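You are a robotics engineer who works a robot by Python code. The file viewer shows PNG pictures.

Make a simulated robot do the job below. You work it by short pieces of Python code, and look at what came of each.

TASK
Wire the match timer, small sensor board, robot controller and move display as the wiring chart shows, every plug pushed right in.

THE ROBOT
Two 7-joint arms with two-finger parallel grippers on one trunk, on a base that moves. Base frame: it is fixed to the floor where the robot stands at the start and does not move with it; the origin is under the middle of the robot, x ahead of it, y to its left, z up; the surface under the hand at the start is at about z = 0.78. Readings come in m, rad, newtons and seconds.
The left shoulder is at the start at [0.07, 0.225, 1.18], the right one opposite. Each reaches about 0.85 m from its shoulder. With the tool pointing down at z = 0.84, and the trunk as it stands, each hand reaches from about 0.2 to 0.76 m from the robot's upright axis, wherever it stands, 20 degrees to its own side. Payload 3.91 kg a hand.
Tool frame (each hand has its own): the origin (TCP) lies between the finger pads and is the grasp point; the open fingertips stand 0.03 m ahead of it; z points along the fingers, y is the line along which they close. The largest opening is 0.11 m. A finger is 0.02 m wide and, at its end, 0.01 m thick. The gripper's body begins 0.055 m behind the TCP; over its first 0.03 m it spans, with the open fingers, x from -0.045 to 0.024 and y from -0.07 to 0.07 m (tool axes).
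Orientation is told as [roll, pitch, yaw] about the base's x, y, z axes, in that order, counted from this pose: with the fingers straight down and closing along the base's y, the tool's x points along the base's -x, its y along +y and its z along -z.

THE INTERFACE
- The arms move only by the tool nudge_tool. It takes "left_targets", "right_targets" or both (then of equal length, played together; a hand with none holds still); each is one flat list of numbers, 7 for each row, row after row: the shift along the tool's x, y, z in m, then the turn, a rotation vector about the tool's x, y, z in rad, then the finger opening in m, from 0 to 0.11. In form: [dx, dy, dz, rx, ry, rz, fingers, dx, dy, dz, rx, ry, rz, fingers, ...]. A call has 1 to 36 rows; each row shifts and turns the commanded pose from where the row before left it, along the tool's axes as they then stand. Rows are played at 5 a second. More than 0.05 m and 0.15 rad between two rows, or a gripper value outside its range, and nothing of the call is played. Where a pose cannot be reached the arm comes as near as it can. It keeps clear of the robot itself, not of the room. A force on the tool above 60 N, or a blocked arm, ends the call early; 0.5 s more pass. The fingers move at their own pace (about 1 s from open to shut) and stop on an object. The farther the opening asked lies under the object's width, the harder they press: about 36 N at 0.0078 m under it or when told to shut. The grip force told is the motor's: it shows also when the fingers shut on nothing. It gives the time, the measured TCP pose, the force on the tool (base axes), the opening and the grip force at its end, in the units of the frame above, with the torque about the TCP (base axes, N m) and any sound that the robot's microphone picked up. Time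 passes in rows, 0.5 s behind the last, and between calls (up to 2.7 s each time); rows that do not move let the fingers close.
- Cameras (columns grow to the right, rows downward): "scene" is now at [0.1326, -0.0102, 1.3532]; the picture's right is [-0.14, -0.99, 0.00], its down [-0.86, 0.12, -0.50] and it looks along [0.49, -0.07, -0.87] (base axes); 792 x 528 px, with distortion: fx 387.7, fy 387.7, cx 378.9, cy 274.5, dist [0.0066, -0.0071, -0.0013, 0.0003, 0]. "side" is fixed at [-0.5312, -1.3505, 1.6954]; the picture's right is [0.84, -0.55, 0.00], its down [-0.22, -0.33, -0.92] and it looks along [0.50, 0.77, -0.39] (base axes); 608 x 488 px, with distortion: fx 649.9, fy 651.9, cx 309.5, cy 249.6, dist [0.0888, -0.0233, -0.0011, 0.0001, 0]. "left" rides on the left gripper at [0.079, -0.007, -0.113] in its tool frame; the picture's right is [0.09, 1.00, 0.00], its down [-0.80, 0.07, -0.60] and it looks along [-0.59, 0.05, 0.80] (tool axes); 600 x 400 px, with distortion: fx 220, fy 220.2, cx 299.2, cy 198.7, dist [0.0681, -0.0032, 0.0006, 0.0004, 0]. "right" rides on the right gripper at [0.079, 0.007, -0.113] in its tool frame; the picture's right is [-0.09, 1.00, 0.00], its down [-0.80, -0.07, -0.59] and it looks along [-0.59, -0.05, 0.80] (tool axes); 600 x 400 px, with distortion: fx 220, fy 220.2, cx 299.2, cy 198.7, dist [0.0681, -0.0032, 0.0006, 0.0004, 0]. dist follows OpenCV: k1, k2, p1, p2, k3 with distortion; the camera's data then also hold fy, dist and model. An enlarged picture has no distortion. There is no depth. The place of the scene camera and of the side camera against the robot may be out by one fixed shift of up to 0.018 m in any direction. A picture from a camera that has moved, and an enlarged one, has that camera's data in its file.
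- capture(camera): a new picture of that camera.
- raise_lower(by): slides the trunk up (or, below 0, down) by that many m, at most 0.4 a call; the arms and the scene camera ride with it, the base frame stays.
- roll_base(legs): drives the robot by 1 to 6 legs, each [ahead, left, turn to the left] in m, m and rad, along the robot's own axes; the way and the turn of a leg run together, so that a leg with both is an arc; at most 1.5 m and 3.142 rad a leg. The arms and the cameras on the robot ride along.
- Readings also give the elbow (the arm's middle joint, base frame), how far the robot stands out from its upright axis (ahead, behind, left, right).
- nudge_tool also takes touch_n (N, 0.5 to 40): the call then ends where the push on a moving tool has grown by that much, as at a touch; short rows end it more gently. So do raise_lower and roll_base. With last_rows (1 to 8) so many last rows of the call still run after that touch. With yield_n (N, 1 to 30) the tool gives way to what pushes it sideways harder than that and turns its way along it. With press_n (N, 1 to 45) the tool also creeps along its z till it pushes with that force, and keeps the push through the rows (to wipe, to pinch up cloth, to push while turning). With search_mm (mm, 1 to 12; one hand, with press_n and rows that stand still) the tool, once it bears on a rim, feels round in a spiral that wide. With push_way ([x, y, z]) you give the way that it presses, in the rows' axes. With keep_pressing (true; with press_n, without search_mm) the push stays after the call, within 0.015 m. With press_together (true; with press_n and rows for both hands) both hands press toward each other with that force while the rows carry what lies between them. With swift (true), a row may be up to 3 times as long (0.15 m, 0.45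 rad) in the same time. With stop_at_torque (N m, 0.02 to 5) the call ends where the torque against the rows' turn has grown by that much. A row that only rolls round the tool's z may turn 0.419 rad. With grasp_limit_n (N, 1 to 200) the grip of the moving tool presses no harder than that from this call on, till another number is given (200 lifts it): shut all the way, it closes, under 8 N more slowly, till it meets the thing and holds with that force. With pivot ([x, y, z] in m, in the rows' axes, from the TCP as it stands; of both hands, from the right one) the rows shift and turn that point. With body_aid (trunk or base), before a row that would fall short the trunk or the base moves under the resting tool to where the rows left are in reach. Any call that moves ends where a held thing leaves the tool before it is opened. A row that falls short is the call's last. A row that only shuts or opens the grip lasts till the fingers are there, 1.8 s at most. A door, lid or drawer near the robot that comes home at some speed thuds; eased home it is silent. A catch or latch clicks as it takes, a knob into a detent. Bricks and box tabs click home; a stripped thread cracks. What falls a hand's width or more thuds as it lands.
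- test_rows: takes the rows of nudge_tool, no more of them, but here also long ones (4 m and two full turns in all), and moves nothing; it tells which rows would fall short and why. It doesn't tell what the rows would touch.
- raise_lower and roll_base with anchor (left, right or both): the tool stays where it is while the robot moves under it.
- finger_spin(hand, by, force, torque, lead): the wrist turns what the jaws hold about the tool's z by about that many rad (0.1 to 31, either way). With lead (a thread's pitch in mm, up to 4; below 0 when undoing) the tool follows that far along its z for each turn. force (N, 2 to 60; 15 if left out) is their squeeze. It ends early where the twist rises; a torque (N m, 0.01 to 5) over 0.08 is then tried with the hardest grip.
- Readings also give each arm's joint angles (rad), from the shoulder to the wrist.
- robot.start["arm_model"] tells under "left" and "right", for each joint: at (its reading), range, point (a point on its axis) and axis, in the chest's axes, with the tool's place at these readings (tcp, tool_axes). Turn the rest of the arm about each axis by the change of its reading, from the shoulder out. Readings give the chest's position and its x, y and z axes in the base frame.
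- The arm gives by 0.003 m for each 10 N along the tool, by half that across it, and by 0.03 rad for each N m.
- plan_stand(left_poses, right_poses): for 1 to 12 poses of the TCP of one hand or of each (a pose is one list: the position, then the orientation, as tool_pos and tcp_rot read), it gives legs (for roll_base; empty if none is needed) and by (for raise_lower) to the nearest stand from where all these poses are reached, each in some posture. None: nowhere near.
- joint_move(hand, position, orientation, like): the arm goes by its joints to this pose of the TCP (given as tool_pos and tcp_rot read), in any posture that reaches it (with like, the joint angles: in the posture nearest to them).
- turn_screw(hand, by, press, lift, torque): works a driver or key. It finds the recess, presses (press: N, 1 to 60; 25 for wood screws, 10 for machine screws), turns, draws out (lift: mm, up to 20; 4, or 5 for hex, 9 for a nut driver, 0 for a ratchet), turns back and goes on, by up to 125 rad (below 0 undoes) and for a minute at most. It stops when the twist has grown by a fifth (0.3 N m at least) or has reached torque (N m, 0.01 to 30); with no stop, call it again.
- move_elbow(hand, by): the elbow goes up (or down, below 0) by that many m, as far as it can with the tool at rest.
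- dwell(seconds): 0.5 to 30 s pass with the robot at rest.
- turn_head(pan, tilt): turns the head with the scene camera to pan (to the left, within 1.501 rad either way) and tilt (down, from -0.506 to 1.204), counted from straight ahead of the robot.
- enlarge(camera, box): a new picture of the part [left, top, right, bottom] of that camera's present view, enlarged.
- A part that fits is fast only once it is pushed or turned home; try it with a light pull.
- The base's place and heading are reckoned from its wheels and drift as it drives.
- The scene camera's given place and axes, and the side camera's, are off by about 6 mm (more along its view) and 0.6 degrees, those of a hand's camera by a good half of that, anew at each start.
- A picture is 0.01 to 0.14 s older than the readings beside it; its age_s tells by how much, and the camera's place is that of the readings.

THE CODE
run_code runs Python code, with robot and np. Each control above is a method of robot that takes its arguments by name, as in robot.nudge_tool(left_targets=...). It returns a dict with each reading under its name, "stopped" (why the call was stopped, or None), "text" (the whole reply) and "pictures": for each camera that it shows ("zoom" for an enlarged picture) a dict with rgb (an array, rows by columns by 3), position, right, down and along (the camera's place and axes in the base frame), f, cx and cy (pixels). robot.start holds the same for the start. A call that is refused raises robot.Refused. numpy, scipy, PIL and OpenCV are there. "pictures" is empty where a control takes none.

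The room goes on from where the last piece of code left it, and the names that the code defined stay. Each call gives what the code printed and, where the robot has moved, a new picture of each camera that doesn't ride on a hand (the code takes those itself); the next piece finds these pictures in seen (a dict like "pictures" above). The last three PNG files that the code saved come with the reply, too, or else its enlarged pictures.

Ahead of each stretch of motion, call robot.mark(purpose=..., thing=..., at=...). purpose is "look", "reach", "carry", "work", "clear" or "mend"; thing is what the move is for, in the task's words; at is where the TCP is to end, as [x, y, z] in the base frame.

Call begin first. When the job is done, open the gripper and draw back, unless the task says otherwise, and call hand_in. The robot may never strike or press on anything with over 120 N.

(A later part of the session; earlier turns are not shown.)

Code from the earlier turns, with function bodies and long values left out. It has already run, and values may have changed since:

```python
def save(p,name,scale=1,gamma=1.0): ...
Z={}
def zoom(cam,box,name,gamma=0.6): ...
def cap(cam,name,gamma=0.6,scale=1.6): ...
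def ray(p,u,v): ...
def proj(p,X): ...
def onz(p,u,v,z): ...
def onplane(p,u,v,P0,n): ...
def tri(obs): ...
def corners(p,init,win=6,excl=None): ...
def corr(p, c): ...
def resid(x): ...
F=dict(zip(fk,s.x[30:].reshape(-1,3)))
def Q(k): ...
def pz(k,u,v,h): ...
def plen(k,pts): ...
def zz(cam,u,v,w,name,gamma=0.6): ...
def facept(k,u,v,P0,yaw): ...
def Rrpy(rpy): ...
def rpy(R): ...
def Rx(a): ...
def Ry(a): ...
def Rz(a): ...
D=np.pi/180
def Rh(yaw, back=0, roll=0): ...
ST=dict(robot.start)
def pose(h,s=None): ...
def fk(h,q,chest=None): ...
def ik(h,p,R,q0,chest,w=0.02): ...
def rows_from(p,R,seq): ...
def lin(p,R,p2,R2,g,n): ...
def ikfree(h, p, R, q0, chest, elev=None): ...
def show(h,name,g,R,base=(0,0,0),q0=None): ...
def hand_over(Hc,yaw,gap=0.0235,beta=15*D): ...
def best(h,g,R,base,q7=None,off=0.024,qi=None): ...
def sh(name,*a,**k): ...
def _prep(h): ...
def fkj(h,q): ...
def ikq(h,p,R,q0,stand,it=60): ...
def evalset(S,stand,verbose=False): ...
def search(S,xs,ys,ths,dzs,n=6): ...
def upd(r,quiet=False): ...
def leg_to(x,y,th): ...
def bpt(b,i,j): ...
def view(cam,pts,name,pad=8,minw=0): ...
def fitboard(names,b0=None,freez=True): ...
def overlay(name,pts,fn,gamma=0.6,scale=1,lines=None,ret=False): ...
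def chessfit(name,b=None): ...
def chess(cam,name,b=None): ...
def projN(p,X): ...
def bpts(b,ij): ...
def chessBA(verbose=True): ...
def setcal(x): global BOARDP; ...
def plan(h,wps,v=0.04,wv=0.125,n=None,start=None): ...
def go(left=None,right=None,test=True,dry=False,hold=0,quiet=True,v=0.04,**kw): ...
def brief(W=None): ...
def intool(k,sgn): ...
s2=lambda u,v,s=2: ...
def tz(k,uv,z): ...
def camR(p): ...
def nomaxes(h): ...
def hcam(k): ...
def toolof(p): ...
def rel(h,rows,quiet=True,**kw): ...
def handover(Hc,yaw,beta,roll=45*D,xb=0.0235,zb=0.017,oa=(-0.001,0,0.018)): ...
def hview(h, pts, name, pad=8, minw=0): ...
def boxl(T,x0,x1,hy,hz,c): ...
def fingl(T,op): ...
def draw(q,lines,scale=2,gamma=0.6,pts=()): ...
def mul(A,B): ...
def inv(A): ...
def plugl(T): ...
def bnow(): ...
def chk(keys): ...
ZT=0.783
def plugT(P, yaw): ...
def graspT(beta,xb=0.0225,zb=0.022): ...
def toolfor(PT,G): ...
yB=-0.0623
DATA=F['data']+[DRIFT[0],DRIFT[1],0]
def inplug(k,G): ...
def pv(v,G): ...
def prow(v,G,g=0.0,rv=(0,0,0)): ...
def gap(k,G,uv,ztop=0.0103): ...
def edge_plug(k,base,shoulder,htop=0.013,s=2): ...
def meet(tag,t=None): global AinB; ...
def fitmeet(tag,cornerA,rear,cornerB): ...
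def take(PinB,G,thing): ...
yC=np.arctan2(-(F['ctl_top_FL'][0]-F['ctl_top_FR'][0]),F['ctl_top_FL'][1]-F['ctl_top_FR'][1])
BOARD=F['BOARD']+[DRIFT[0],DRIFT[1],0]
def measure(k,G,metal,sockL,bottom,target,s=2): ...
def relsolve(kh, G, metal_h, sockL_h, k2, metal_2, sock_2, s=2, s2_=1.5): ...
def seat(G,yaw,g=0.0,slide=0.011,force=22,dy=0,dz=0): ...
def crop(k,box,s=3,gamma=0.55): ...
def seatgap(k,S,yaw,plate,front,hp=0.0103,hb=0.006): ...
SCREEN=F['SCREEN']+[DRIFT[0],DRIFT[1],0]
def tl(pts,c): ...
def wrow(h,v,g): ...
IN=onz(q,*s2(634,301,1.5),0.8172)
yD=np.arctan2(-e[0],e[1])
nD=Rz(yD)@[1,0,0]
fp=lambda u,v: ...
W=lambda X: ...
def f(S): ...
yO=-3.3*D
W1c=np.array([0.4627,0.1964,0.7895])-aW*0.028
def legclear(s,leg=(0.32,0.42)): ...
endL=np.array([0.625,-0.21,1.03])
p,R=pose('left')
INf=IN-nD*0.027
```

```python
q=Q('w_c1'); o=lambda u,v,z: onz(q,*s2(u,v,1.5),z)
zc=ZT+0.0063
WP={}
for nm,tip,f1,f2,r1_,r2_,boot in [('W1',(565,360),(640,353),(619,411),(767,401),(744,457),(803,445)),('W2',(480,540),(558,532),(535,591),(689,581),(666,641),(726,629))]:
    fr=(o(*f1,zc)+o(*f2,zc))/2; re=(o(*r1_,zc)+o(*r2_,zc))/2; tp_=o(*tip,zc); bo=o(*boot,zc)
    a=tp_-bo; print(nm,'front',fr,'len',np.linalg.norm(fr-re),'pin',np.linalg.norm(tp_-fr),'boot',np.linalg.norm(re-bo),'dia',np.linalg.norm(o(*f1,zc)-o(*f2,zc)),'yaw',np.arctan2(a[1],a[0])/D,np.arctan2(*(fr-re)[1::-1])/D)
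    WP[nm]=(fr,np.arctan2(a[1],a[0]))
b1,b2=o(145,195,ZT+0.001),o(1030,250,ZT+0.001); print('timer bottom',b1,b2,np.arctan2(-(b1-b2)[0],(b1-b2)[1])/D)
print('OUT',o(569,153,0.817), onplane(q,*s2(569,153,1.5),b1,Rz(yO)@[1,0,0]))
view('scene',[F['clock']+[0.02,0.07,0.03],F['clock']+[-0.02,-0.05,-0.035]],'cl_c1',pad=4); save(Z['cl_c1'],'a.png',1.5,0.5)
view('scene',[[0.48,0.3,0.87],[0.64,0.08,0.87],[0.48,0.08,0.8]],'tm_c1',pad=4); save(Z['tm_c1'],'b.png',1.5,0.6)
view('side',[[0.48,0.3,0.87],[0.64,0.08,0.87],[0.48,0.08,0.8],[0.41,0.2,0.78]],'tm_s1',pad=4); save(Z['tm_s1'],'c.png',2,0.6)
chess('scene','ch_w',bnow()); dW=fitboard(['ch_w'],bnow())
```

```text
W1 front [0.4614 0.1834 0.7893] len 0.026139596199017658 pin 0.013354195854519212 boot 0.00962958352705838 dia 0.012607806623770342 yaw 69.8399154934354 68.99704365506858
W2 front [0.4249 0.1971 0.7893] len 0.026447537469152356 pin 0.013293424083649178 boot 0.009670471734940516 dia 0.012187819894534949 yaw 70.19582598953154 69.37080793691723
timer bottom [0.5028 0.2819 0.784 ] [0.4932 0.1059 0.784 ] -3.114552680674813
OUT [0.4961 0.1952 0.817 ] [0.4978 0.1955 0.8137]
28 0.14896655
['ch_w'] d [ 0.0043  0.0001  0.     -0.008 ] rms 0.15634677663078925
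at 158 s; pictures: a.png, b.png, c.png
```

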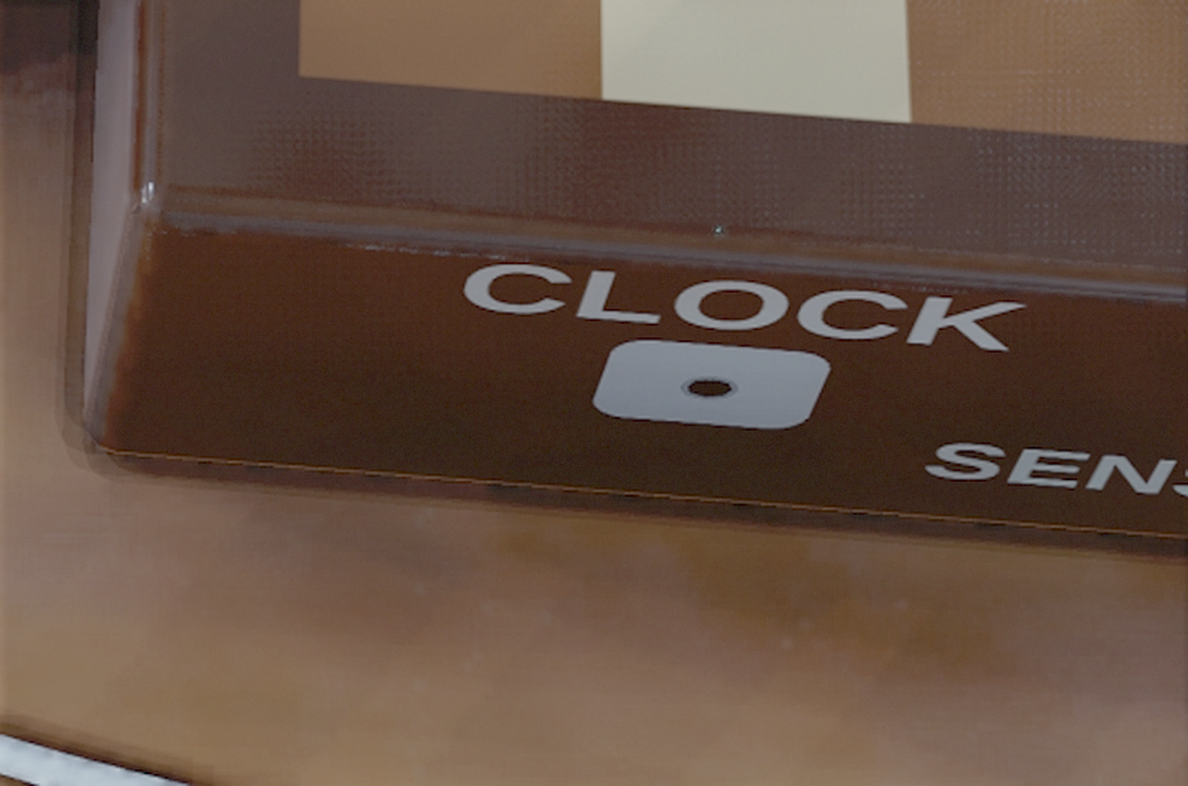

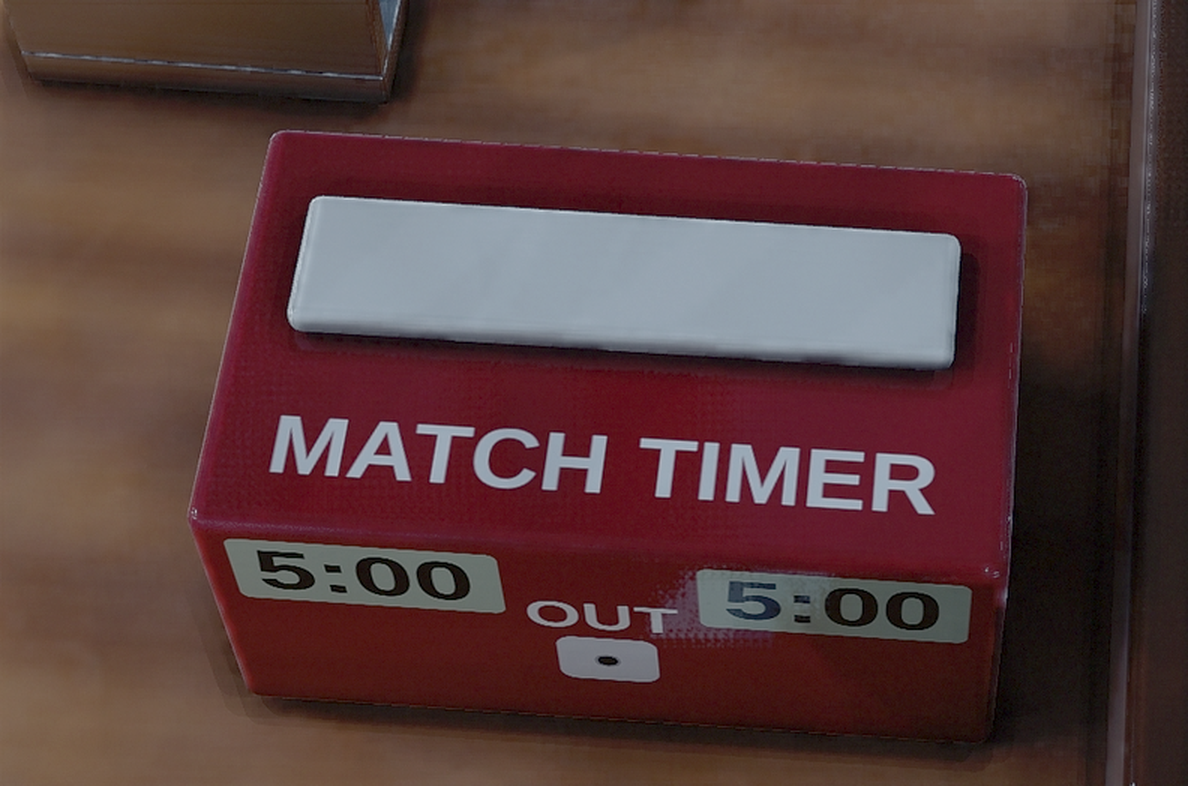

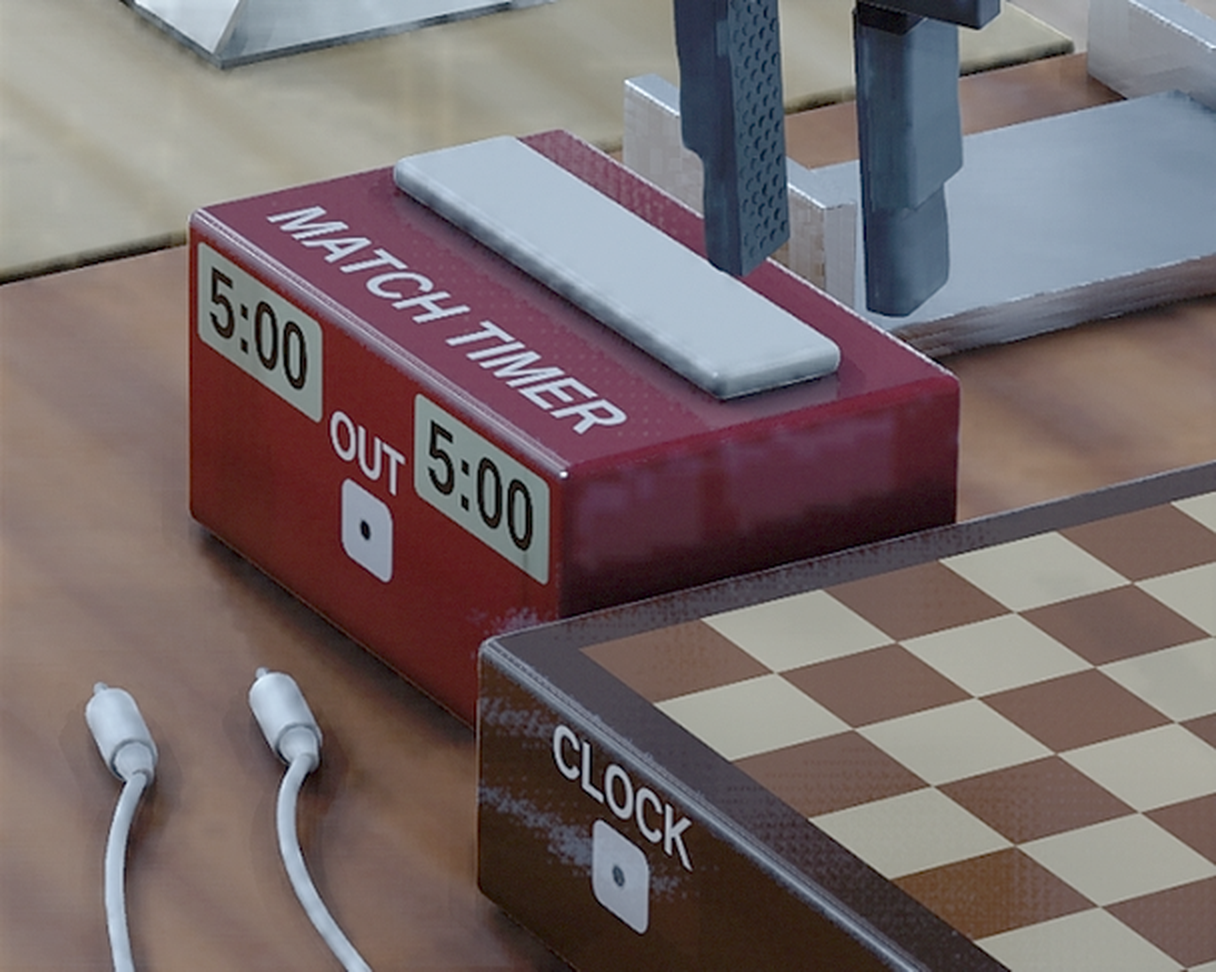

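```python
qc=Q('cl_c1'); yB2_=yB-0.008
CLOCK=onz(qc,*s2(710,387,1.5),0.8168); print('CLOCK',CLOCK,[onz(qc,*s2(*uv,1.5),ZT+0.001) for uv in [(110,452),(1180,535)]])
OUT=np.array([0.4961,0.1952,0.8168])
fr1,yw1=WP['W1']; yw1=69.6*D; a1=Rz(yw1)@[1,0,0]
XB,ZB=0.015,0.025
Rg1=Rh(yw1,0,-5*D); pg1=fr1-a1*XB-Rg1[:,2]*ZB; pre1=pg1-Rg1[:,2]*0.035
print(pg1,pre1)
robot.mark(purpose="reach",thing="white lead's far plug",at=pg1.tolist())
r=go(right=[(np.array([0.452,0.14,0.925]),Rh(58*D,2*D,-4*D),0.022),(pre1,Rg1,0.022,0.03)])
hview('right',[[-0.035,-0.02,0.06],[0.03,0.02,0.06],[0,0,0.02]],'w1_h1',pad=8); save(Z['w1_h1'],'a.png',2,0.7)
view('side',[[0.48,0.3,0.92],[0.58,0.08,0.87],[0.48,0.08,0.8],[0.41,0.2,0.78]],'tm_s2',pad=4); save(Z['tm_s2'],'b.png',2,0.6)
```

```text
CLOCK [0.4435 0.0159 0.8168] [array([0.449 , 0.0774, 0.784 ]), array([ 0.4408, -0.0419,  0.784 ])]
[0.4541 0.1701 0.8142] [0.4513 0.1711 0.8491]
left: p [0.6582 0.2267 0.9787] rpy [  0.2   0.3 -88.4] F [-0.5, 0.4, 0.5] T [0.01, 0.02, 0.0] open 0.0801 grip 0.0 q [ 1.87  0.53 -2.1   1.35 -1.26  0.33  1.08]
right: p [0.4499 0.1731 0.8507] rpy [-5.  -0.1 69.5] F [0.8, 0.5, -0.2] T [0.0, -0.01, -0.01] open 0.0218 grip 0.0 q [ 1.62 -0.25 -2.08  1.44 -1.08  0.02  1.82] err(mm) [-1.4  2.   1.6] 0.0021
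  t 161.0 stopped: None
  rows 10 | ["right joints allow a turn about the tool's z of: [1.396, -1.047]"]
at 161 s; pictures: scene, side, a.png, b.png
```

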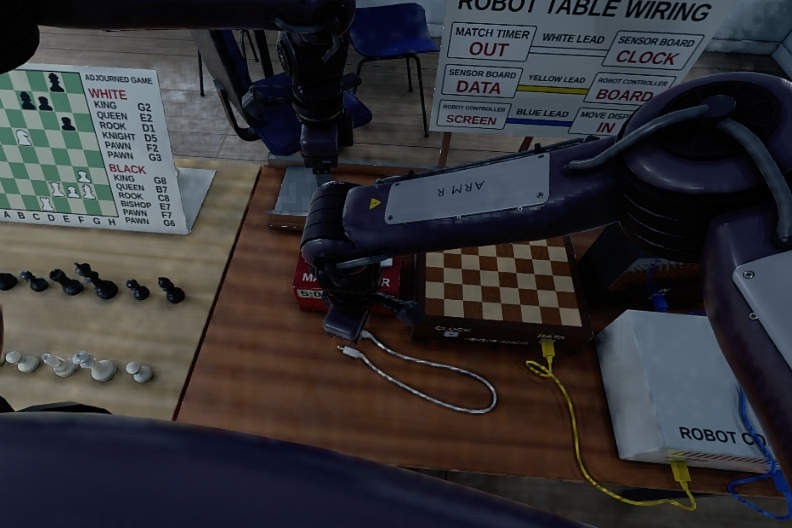

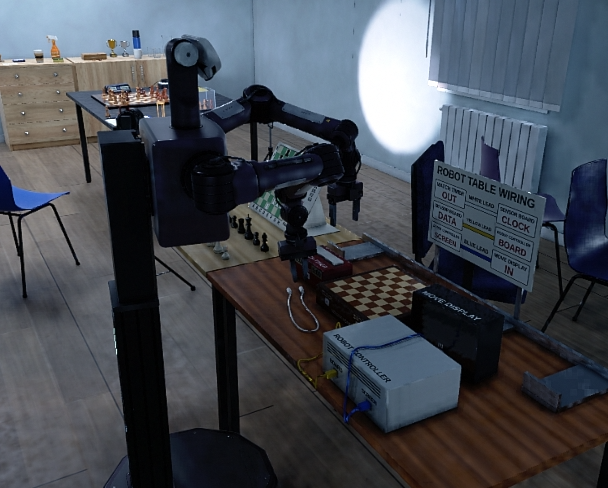

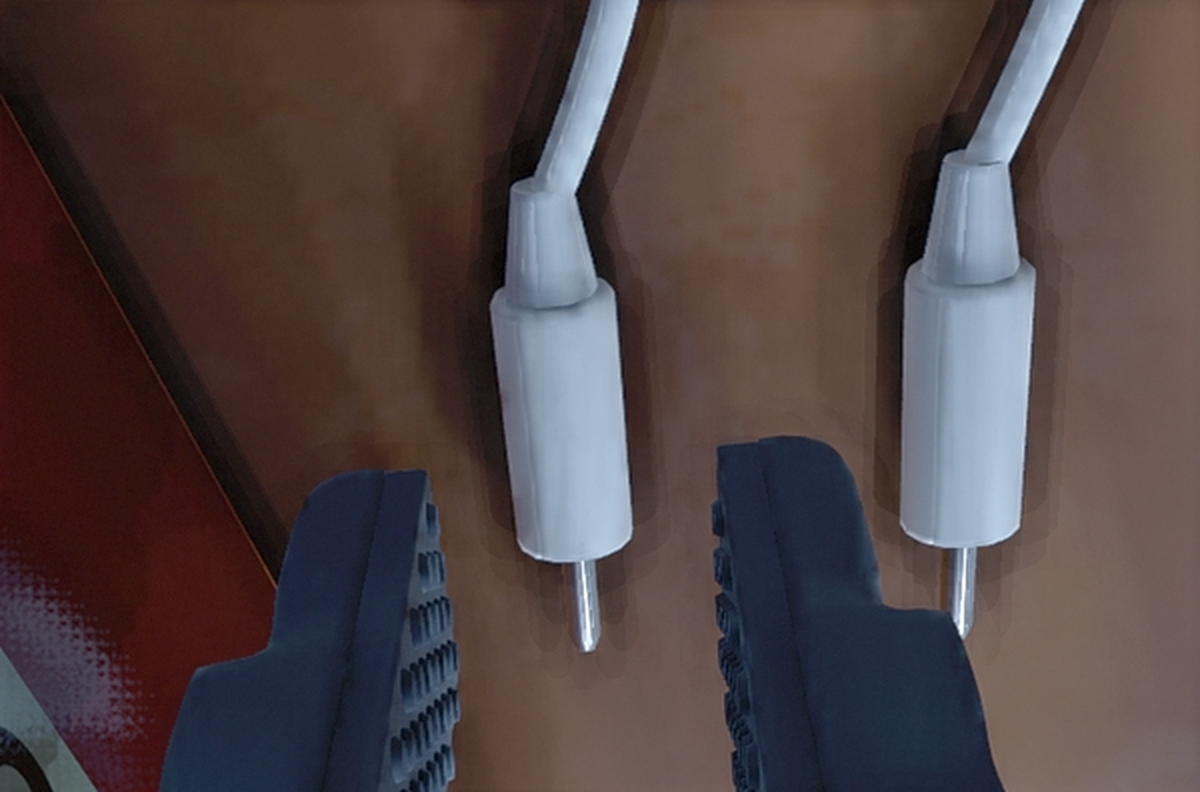

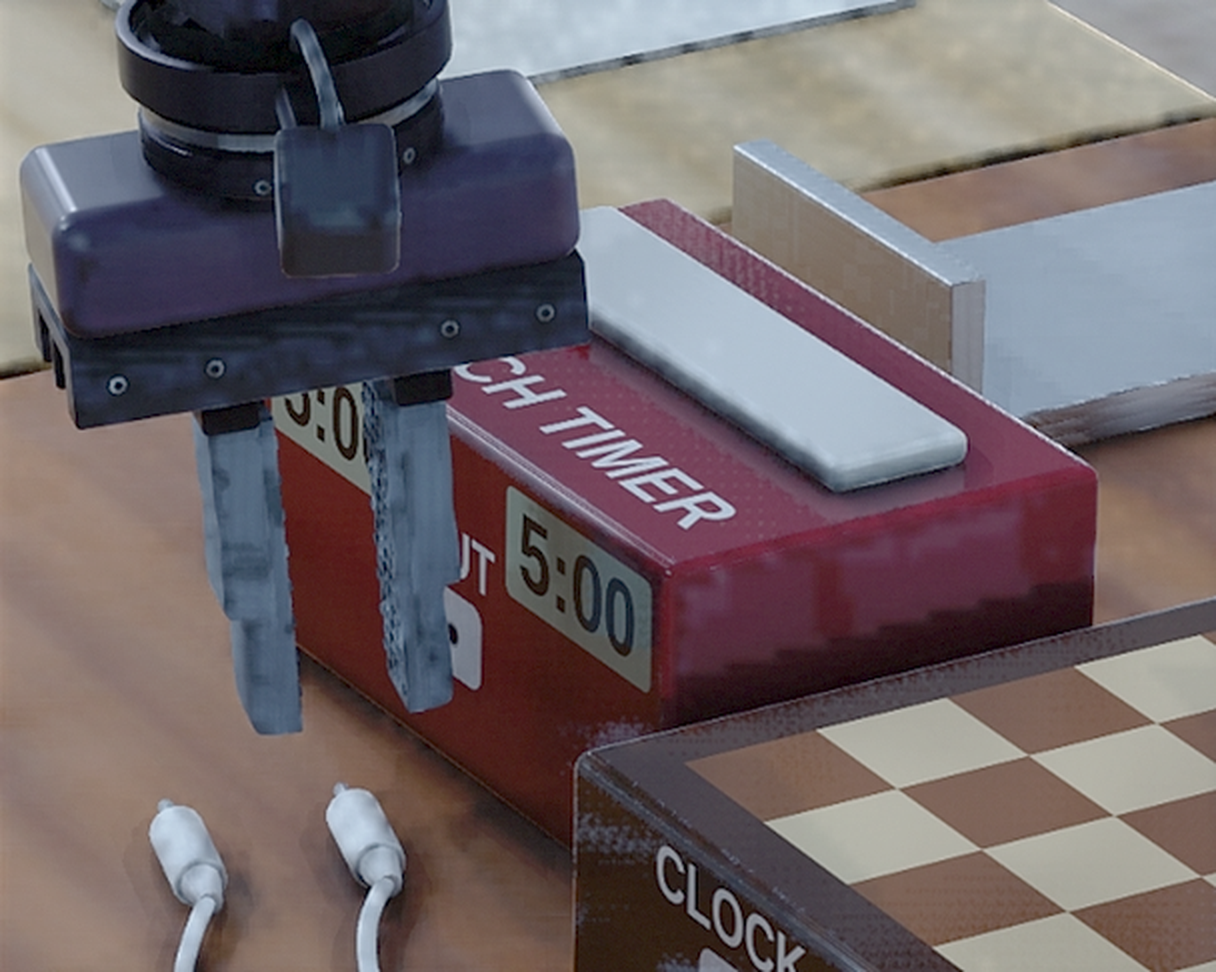

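```python
def hw(k,uv,z,s=2):
    q=hcam(k); p,R=pose(Z[k]['cam']); X=onplane(q,*s2(*uv,s),R.T@(np.array([0,0,z])-p),R.T@[0,0,1.]); return X,p+R@X
for zc_ in [0.787,0.7893]:
    out={}
    for nm,uvs in [('W1',[(588,652),(518,549),(633,532),(490,305),(614,289),(542,186)]),('W2',[(960,640),(900,527),(1019,527),(904,280),(1036,270),(976,158)])]:
        A=[hw('w1_h1',uv,zc_) for uv in uvs]; T_=np.array([a[0] for a in A]); W_=np.array([a[1] for a in A])
        fr=(W_[1]+W_[2])/2; re=(W_[3]+W_[4])/2; a=W_[0]-W_[5]; out[nm]=fr
        print(zc_,nm,'front tool',1000*(T_[1]+T_[2])/2,'world',fr,'len',np.linalg.norm(fr-re).round(4),'tot',np.linalg.norm(a).round(4),'dia',np.linalg.norm(W_[1]-W_[2]).round(4),'yaw',np.arctan2(a[1],a[0])/D)
    print(np.linalg.norm(out['W1']-out['W2']),np.linalg.norm(WP['W1'][0]-WP['W2'][0]))
```

```text
0.787 W1 front tool [-15.964   -1.9624  64.1366] world [0.4626 0.1855 0.787 ] len 0.0261 tot 0.0501 dia 0.0123 yaw 69.50377508240116
0.787 W2 front tool [-16.0885  37.2448  60.6776] world [0.4258 0.1994 0.787 ] len 0.0261 tot 0.0501 dia 0.0119 yaw 69.96889552168938
0.03935972683384872 0.039008957270285034
0.7893 W1 front tool [-14.7693  -1.853   61.8169] world [0.4619 0.1844 0.7893] len 0.0257 tot 0.0494 dia 0.0121 yaw 69.50377508240118
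0.7893 W2 front tool [-14.8921  36.816   58.4053] world [0.4256 0.1982 0.7893] len 0.0257 tot 0.0494 dia 0.0117 yaw 69.96889552168936
0.0388194258913613 0.039008957270285034
at 161 s; pictures: none, as the robot has not moved
```

```python
fr1=np.array([0.4622,0.1849,0.7880]); pg1=fr1-a1*XB-Rg1[:,2]*ZB; print(pg1)
r=go(right=[(pg1,Rg1,0.022)],v=0.012,touch_n=5)
hview('right',[[-0.035,-0.02,0.03],[0.03,0.02,0.03],[0,0,0.01]],'w1_h2',pad=8); save(Z['w1_h2'],'a.png',2,0.7)
view('side',[[0.48,0.3,0.92],[0.58,0.08,0.87],[0.48,0.08,0.8],[0.41,0.2,0.78]],'tm_s2',pad=4); save(Z['tm_s2'],'b.png',2,0.6)
```

```text
[0.4549 0.1716 0.8129]
left: p [0.6582 0.2267 0.9786] rpy [  0.1   0.4 -88.4] F [0.4, -0.2, 0.0] T [-0.01, 0.02, 0.0] open 0.0801 grip 0.1 q [ 1.87  0.53 -2.1   1.35 -1.26  0.32  1.08]
right: p [0.4555 0.1704 0.8123] rpy [-5.   0.  69.5] F [0.3, 0.6, 0.0] T [0.0, -0.02, 0.0] open 0.0218 grip 0.0 q [ 1.46 -0.24 -2.06  1.32 -1.11 -0.09  1.7 ] err(mm) [ 0.6 -1.2 -0.6] 0.0019
  t 163.0 stopped: None
  rows 5 | ["right joints allow a turn about the tool's z of: [1.571, -1.222]"]
at 163 s; pictures: scene, side, a.png, b.png
```

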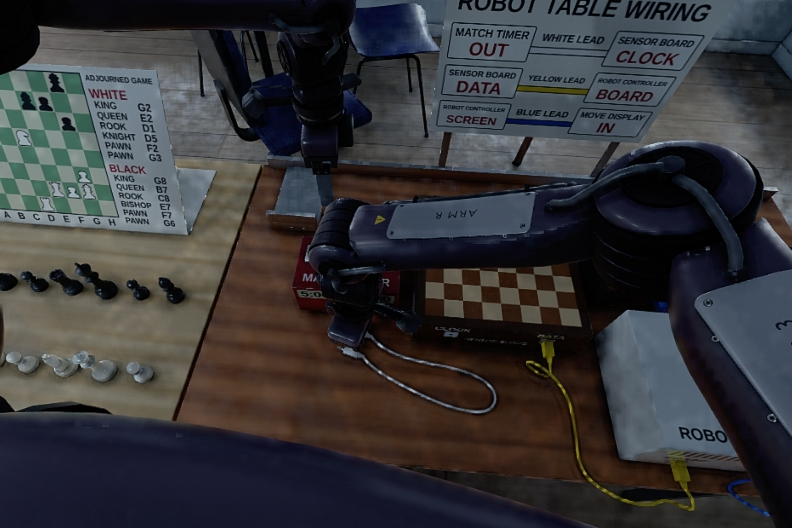

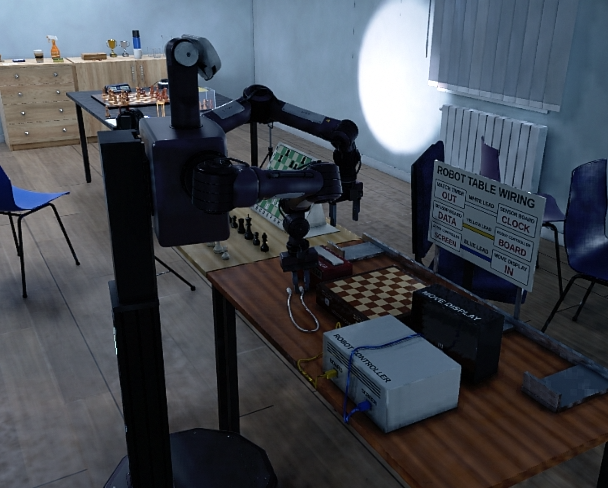

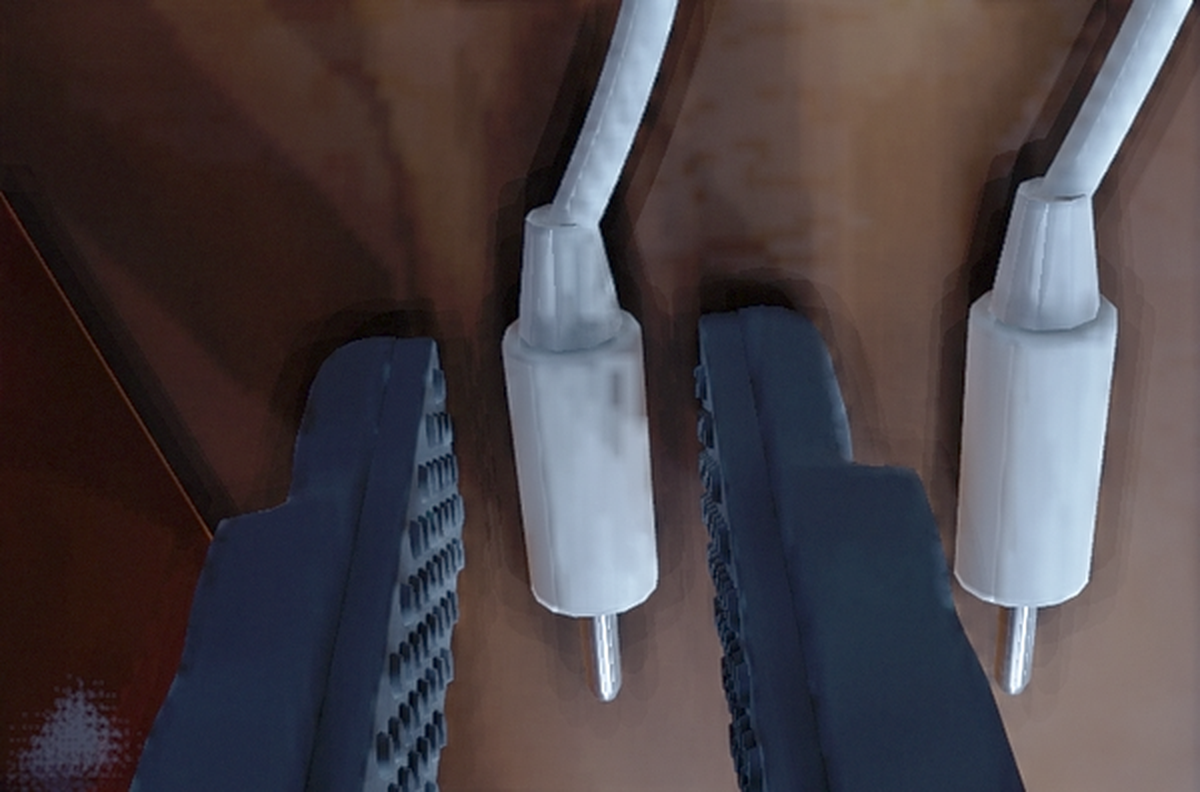

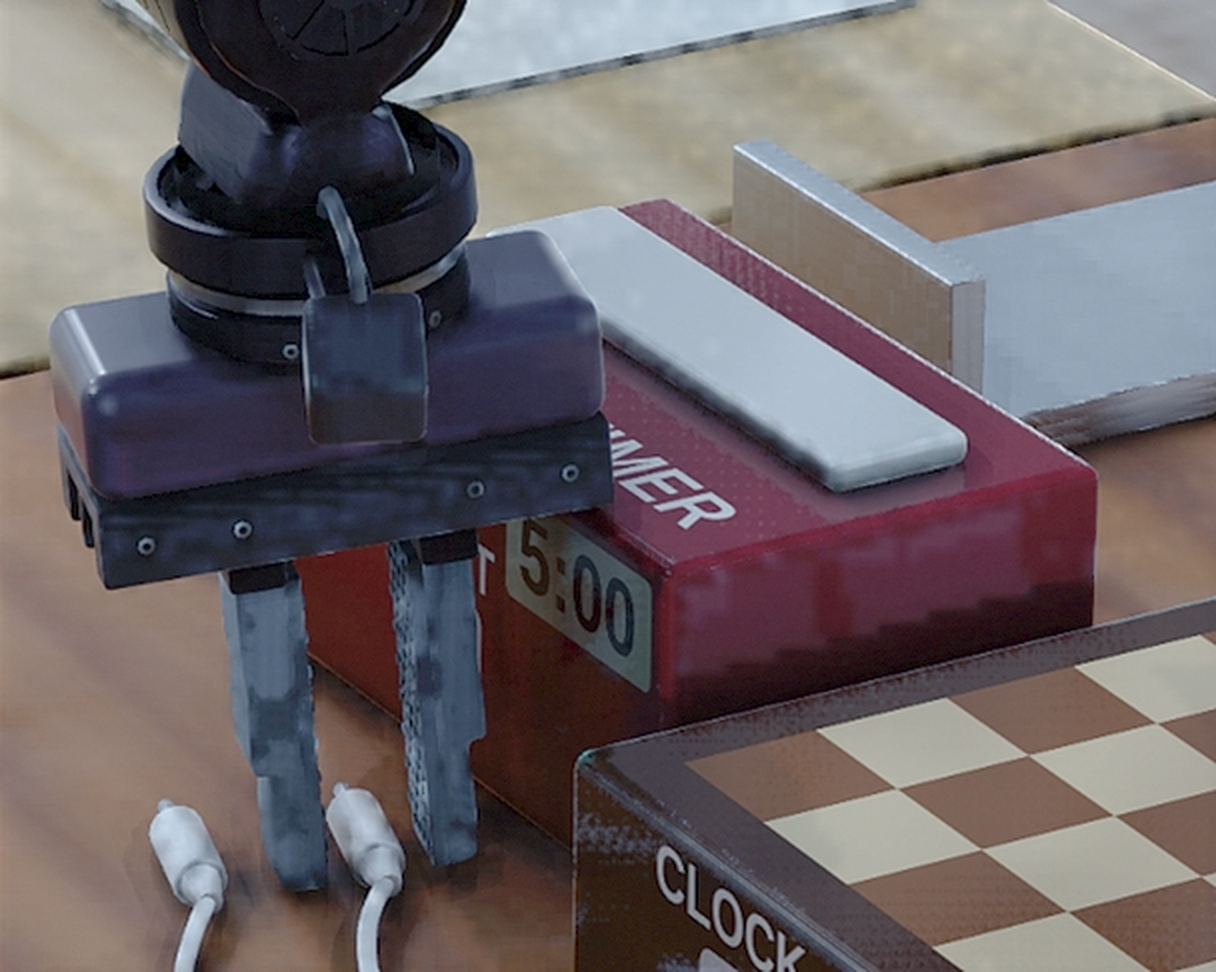

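```python
T1_=toolof(Z['w1_h1']); T2_=toolof(Z['w1_h2']); print(T1_[0],T2_[0])
def camin(k,T):
    q=dict(hcam(k)); q['position']=T[0]+T[1]@q['position']
    for a in['right','down','along']: q[a]=T[1]@q[a]
    return q
qa=camin('w1_h1',mul(inv(T2_),T1_)); qb=hcam('w1_h2')
for u1,u2 in [((588,652),(606,701)),((575.5,540.5),(595,588)),((552,297),(571.5,331)),((542,186),(563,213)),((960,640),(1013,694)),((976,158),(1055,186))]:
    X,e=tri([(qa,*s2(*u1)),(qb,*s2(*u2))]); print(1000*X,e)
for zb in[0.023,0.025,0.027]:
    P_=[onplane(qb,*s2(*uv),[0,0,zb],[0,0,1]) for uv in [(606,701),(595,588),(571.5,331),(563,213)]]
    print(zb,np.round(1000*np.array(P_)[:,:2],1).tolist(),np.linalg.norm(P_[0]-P_[3]))
```

```text
[0.4498 0.1734 0.849 ] [0.456  0.17   0.8126]
[-31.9541   1.1406  29.233 ] [0.0008, 0.0008]
[-18.7651   1.0157  30.2854] [0.0007, 0.0007]
[ 4.9852  0.7788 37.9284] [0.0007, 0.0007]
[15.3085  0.8371 40.7277] [0.0006, 0.0006]
[-33.4841  41.8479  27.9475] [0.0006, 0.0006]
[15.2193 43.7254 37.4223] [0.0001, 0.0001]
0.023 [[-27.2, 0.6], [-14.0, 0.6], [11.8, 0.7], [22.0, 0.9]] 0.04926258061587245
0.025 [[-28.8, 0.5], [-15.3, 0.5], [10.9, 0.6], [21.3, 0.9]] 0.05003318437521192
0.027 [[-30.3, 0.5], [-16.6, 0.4], [10.0, 0.5], [20.5, 0.8]] 0.05080378813455139
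at 163 s; pictures: none, as the robot has not moved
```

```python
r=rel('right',[[0,0,0,0,0,0,0.0]])
hview('right',[[-0.035,-0.02,0.03],[0.03,0.02,0.03],[0,0,0.01]],'w1_h3',pad=8); save(Z['w1_h3'],'a.png',2,0.7)
```

```text
left: p [0.6582 0.2268 0.9786] rpy [  0.1   0.4 -88.3] F [-0.8, -1.0, -0.9] T [0.02, -0.01, 0.03] open 0.0801 grip 0.1 q [ 1.87  0.53 -2.1   1.35 -1.26  0.32  1.08]
right: p [0.4557 0.17   0.8126] rpy [-4.9  0.  70. ] F [-0.2, 0.4, -0.9] T [-0.01, -0.03, -0.02] open 0.0106 grip 36.3 q [ 1.46 -0.24 -2.06  1.32 -1.1  -0.08  1.69]
  t 163.8 stopped: None
  | ["right joints allow a turn about the tool's z of: [1.571, -1.222]"]
at 164 s; pictures: scene, side, a.png
```

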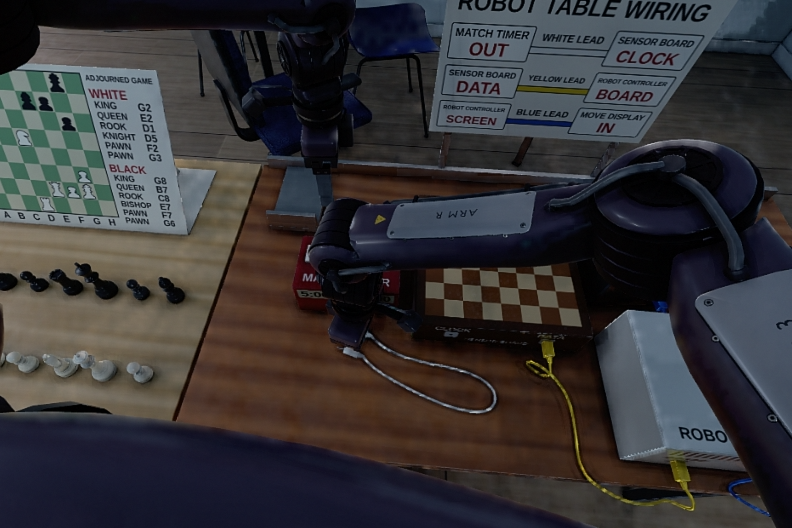

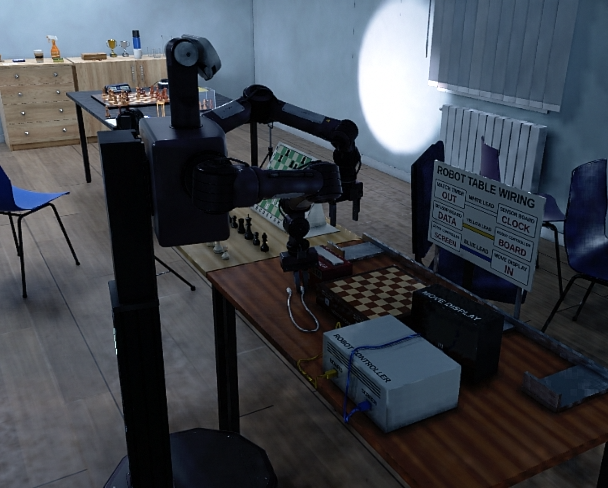

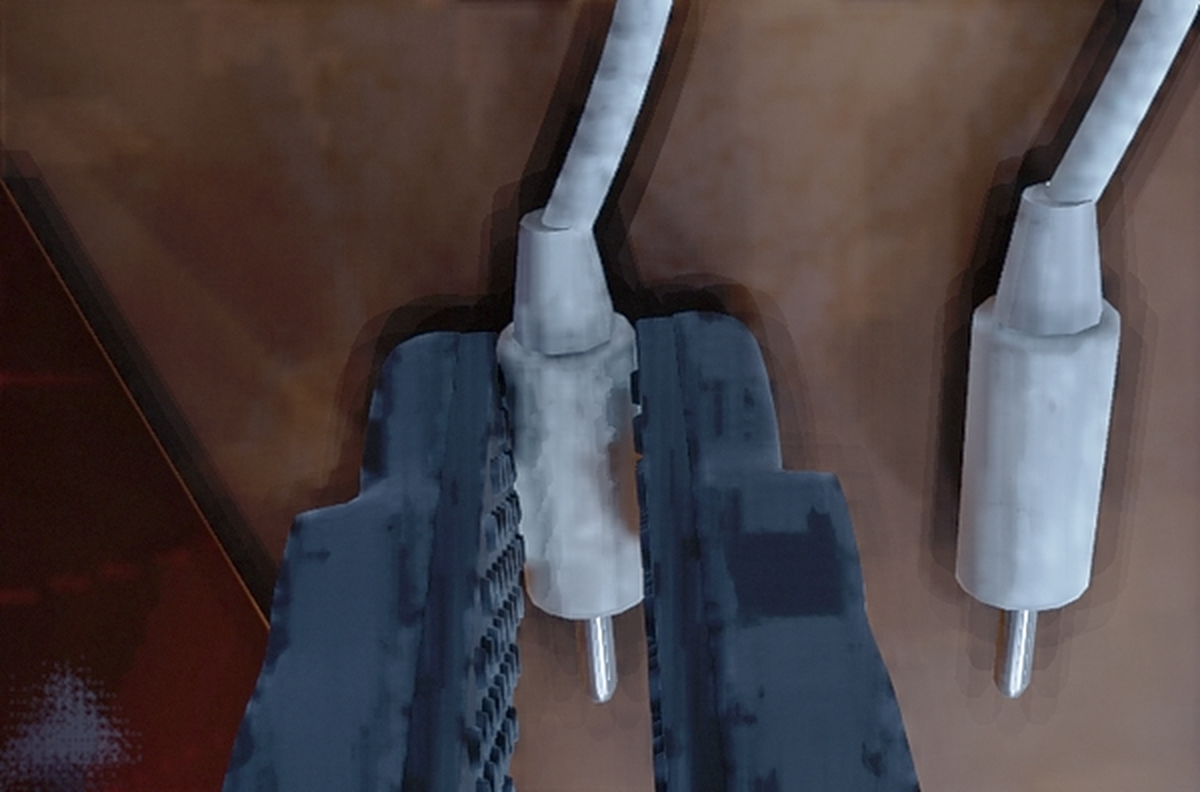

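```python
Gw=graspT(0,0.0148,0.024); yBw=-3.95*D; nBw=Rz(yBw)@[1,0,0]
TpreC=toolfor(plugT(CLOCK-nBw*0.0205,yBw),Gw); print(TpreC[0])
stand=(0.0454,0.1538,-0.249,0.06)
pLb=np.array([0.575,-0.045,0.885]); RLb=Rh(-94*D)
evalset([('press','left',pLb-[0,0,0.031],RLb,1.5),('pre','right',TpreC[0]-[0,0,0.023],TpreC[1],2.5)],stand,True)
p,R=pose('right')
WRr=[(p-R[:,2]*0.03+[-0.003,0,0],R,0.0,0.02),(np.array([0.415,0.11,0.872]),Rh(42*D,0,-2*D),0.0),(TpreC[0]+[-0.008,0.015,0.012],Rh(2*D),0.0),(TpreC[0],TpreC[1],0.0,0.012)]
WLl=[(np.array([0.64,0.12,0.975]),Rh(-90*D),0.08),(pLb+[0,0.01,0.035],RLb,0.08),(pLb,RLb,0.08,0.02)]
go(left=WLl,right=WRr,dry=True)
```

```text
[0.4082 0.0183 0.8408]
press       left   [ 1.59 -0.27 -2.15  0.76 -1.16  0.42  1.29] err 0.0002 margin 0.13 [0.43 0.19 1.23]
pre         right  [ 1.48  0.34 -1.91  1.81 -1.22 -0.17  2.84] err 0.0001 margin 0.16 [ 0.32 -0.23  1.2 ]
15 rows: every row is in reach
at 164 s; pictures: scene, side
```

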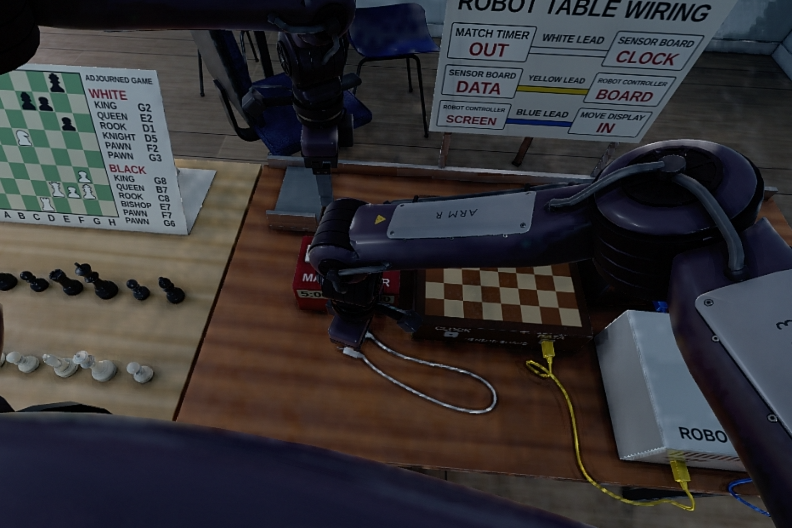

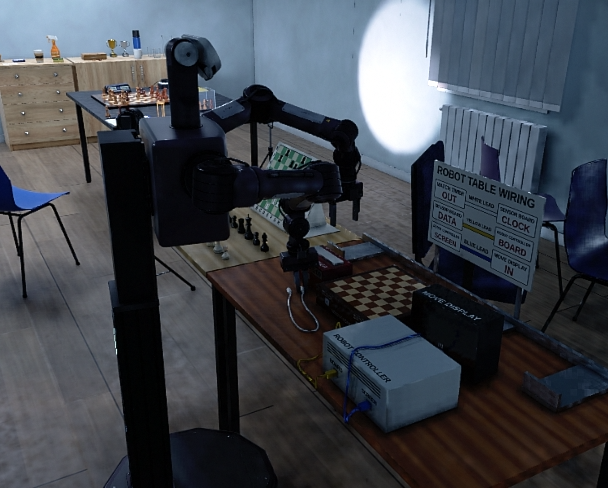

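```python
pLb=np.array([0.602,-0.022,0.885])
WLl=[(np.array([0.645,0.14,0.975]),Rh(-90*D),0.08),(pLb+[0.003,0.012,0.035],RLb,0.08),(pLb,RLb,0.08,0.02)]
robot.mark(purpose="carry",thing="white plug to the sensor board's CLOCK socket",at=TpreC[0].tolist())
r=go(left=WLl,right=WRr)
if r is not None and ST['stopped'] is None:
    robot.mark(purpose="work",thing="hold the sensor board down",at=(pLb-[0,0,0.008]).tolist())
    r=rel('left',[[0,0,0.002,0,0,0,0.08]]*3+[[0,0,0,0,0,0,0.08]]*2,press_n=20,keep_pressing=True)
hview('right',[[-0.045,-0.012,0.015],[0.0,0.012,0.03],[-0.035,0,0.05]],'cl_h1',pad=4); save(Z['cl_h1'],'a.png',2,0.6)
view('side',[CLOCK+[-0.04,0,0.018],CLOCK+[0.01,0,-0.014]],'cl_s1',pad=3); save(Z['cl_s1'],'b.png',2,0.6)
view('scene',[CLOCK+[0.01,0.02,0.02],CLOCK+[-0.05,-0.02,-0.015]],'cl_c2',pad=4); save(Z['cl_c2'],'c.png',1.5,0.6)
```

```text
left: p [ 0.5992 -0.0236  0.8855] rpy [  0.   -0.2 -94.1] F [0.7, -0.3, 1.0] T [0.01, 0.0, 0.02] open 0.0801 grip 0.0 q [ 1.57 -0.22 -2.11  0.71 -1.19  0.4   1.19] err(mm) [-2.8 -1.6  0.5] 0.0047
right: p [0.407  0.0189 0.8391] rpy [ 0.   0.1 -3.9] F [0.5, 0.2, 0.4] T [0.0, 0.02, 0.0] open 0.0106 grip 35.6 q [ 1.46  0.35 -1.92  1.8  -1.21 -0.19  2.82] err(mm) [-1.2  0.6 -1.7] 0.0014
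  t 168.0 stopped: None
  rows 15 | ["left joints allow a turn about the tool's z of: [4.538, -2.269]", "right joints allow a turn about the tool's z of: [0.175, -6.109]"]
left: p [ 0.6004 -0.0235  0.8764] rpy [  0.   -0.1 -94.1] F [-1.4, 0.6, 22.5] T [0.17, 0.19, -0.07] open 0.0801 grip 0.0 q [ 1.54 -0.25 -2.14  0.64 -1.18  0.42  1.16]
right: p [0.4047 0.0189 0.8414] rpy [ 0.2 -0.1 -4.1] F [0.0, 0.2, 0.4] T [-0.04, -0.01, 0.0] open 0.0106 grip 36.4 q [ 1.46  0.35 -1.92  1.79 -1.21 -0.19  2.82]
  t 169.4 stopped: None
  | ["left joints allow a turn about the tool's z of: [4.538, -2.269]"]
at 169 s; pictures: scene, side, a.png, b.png, c.png
```

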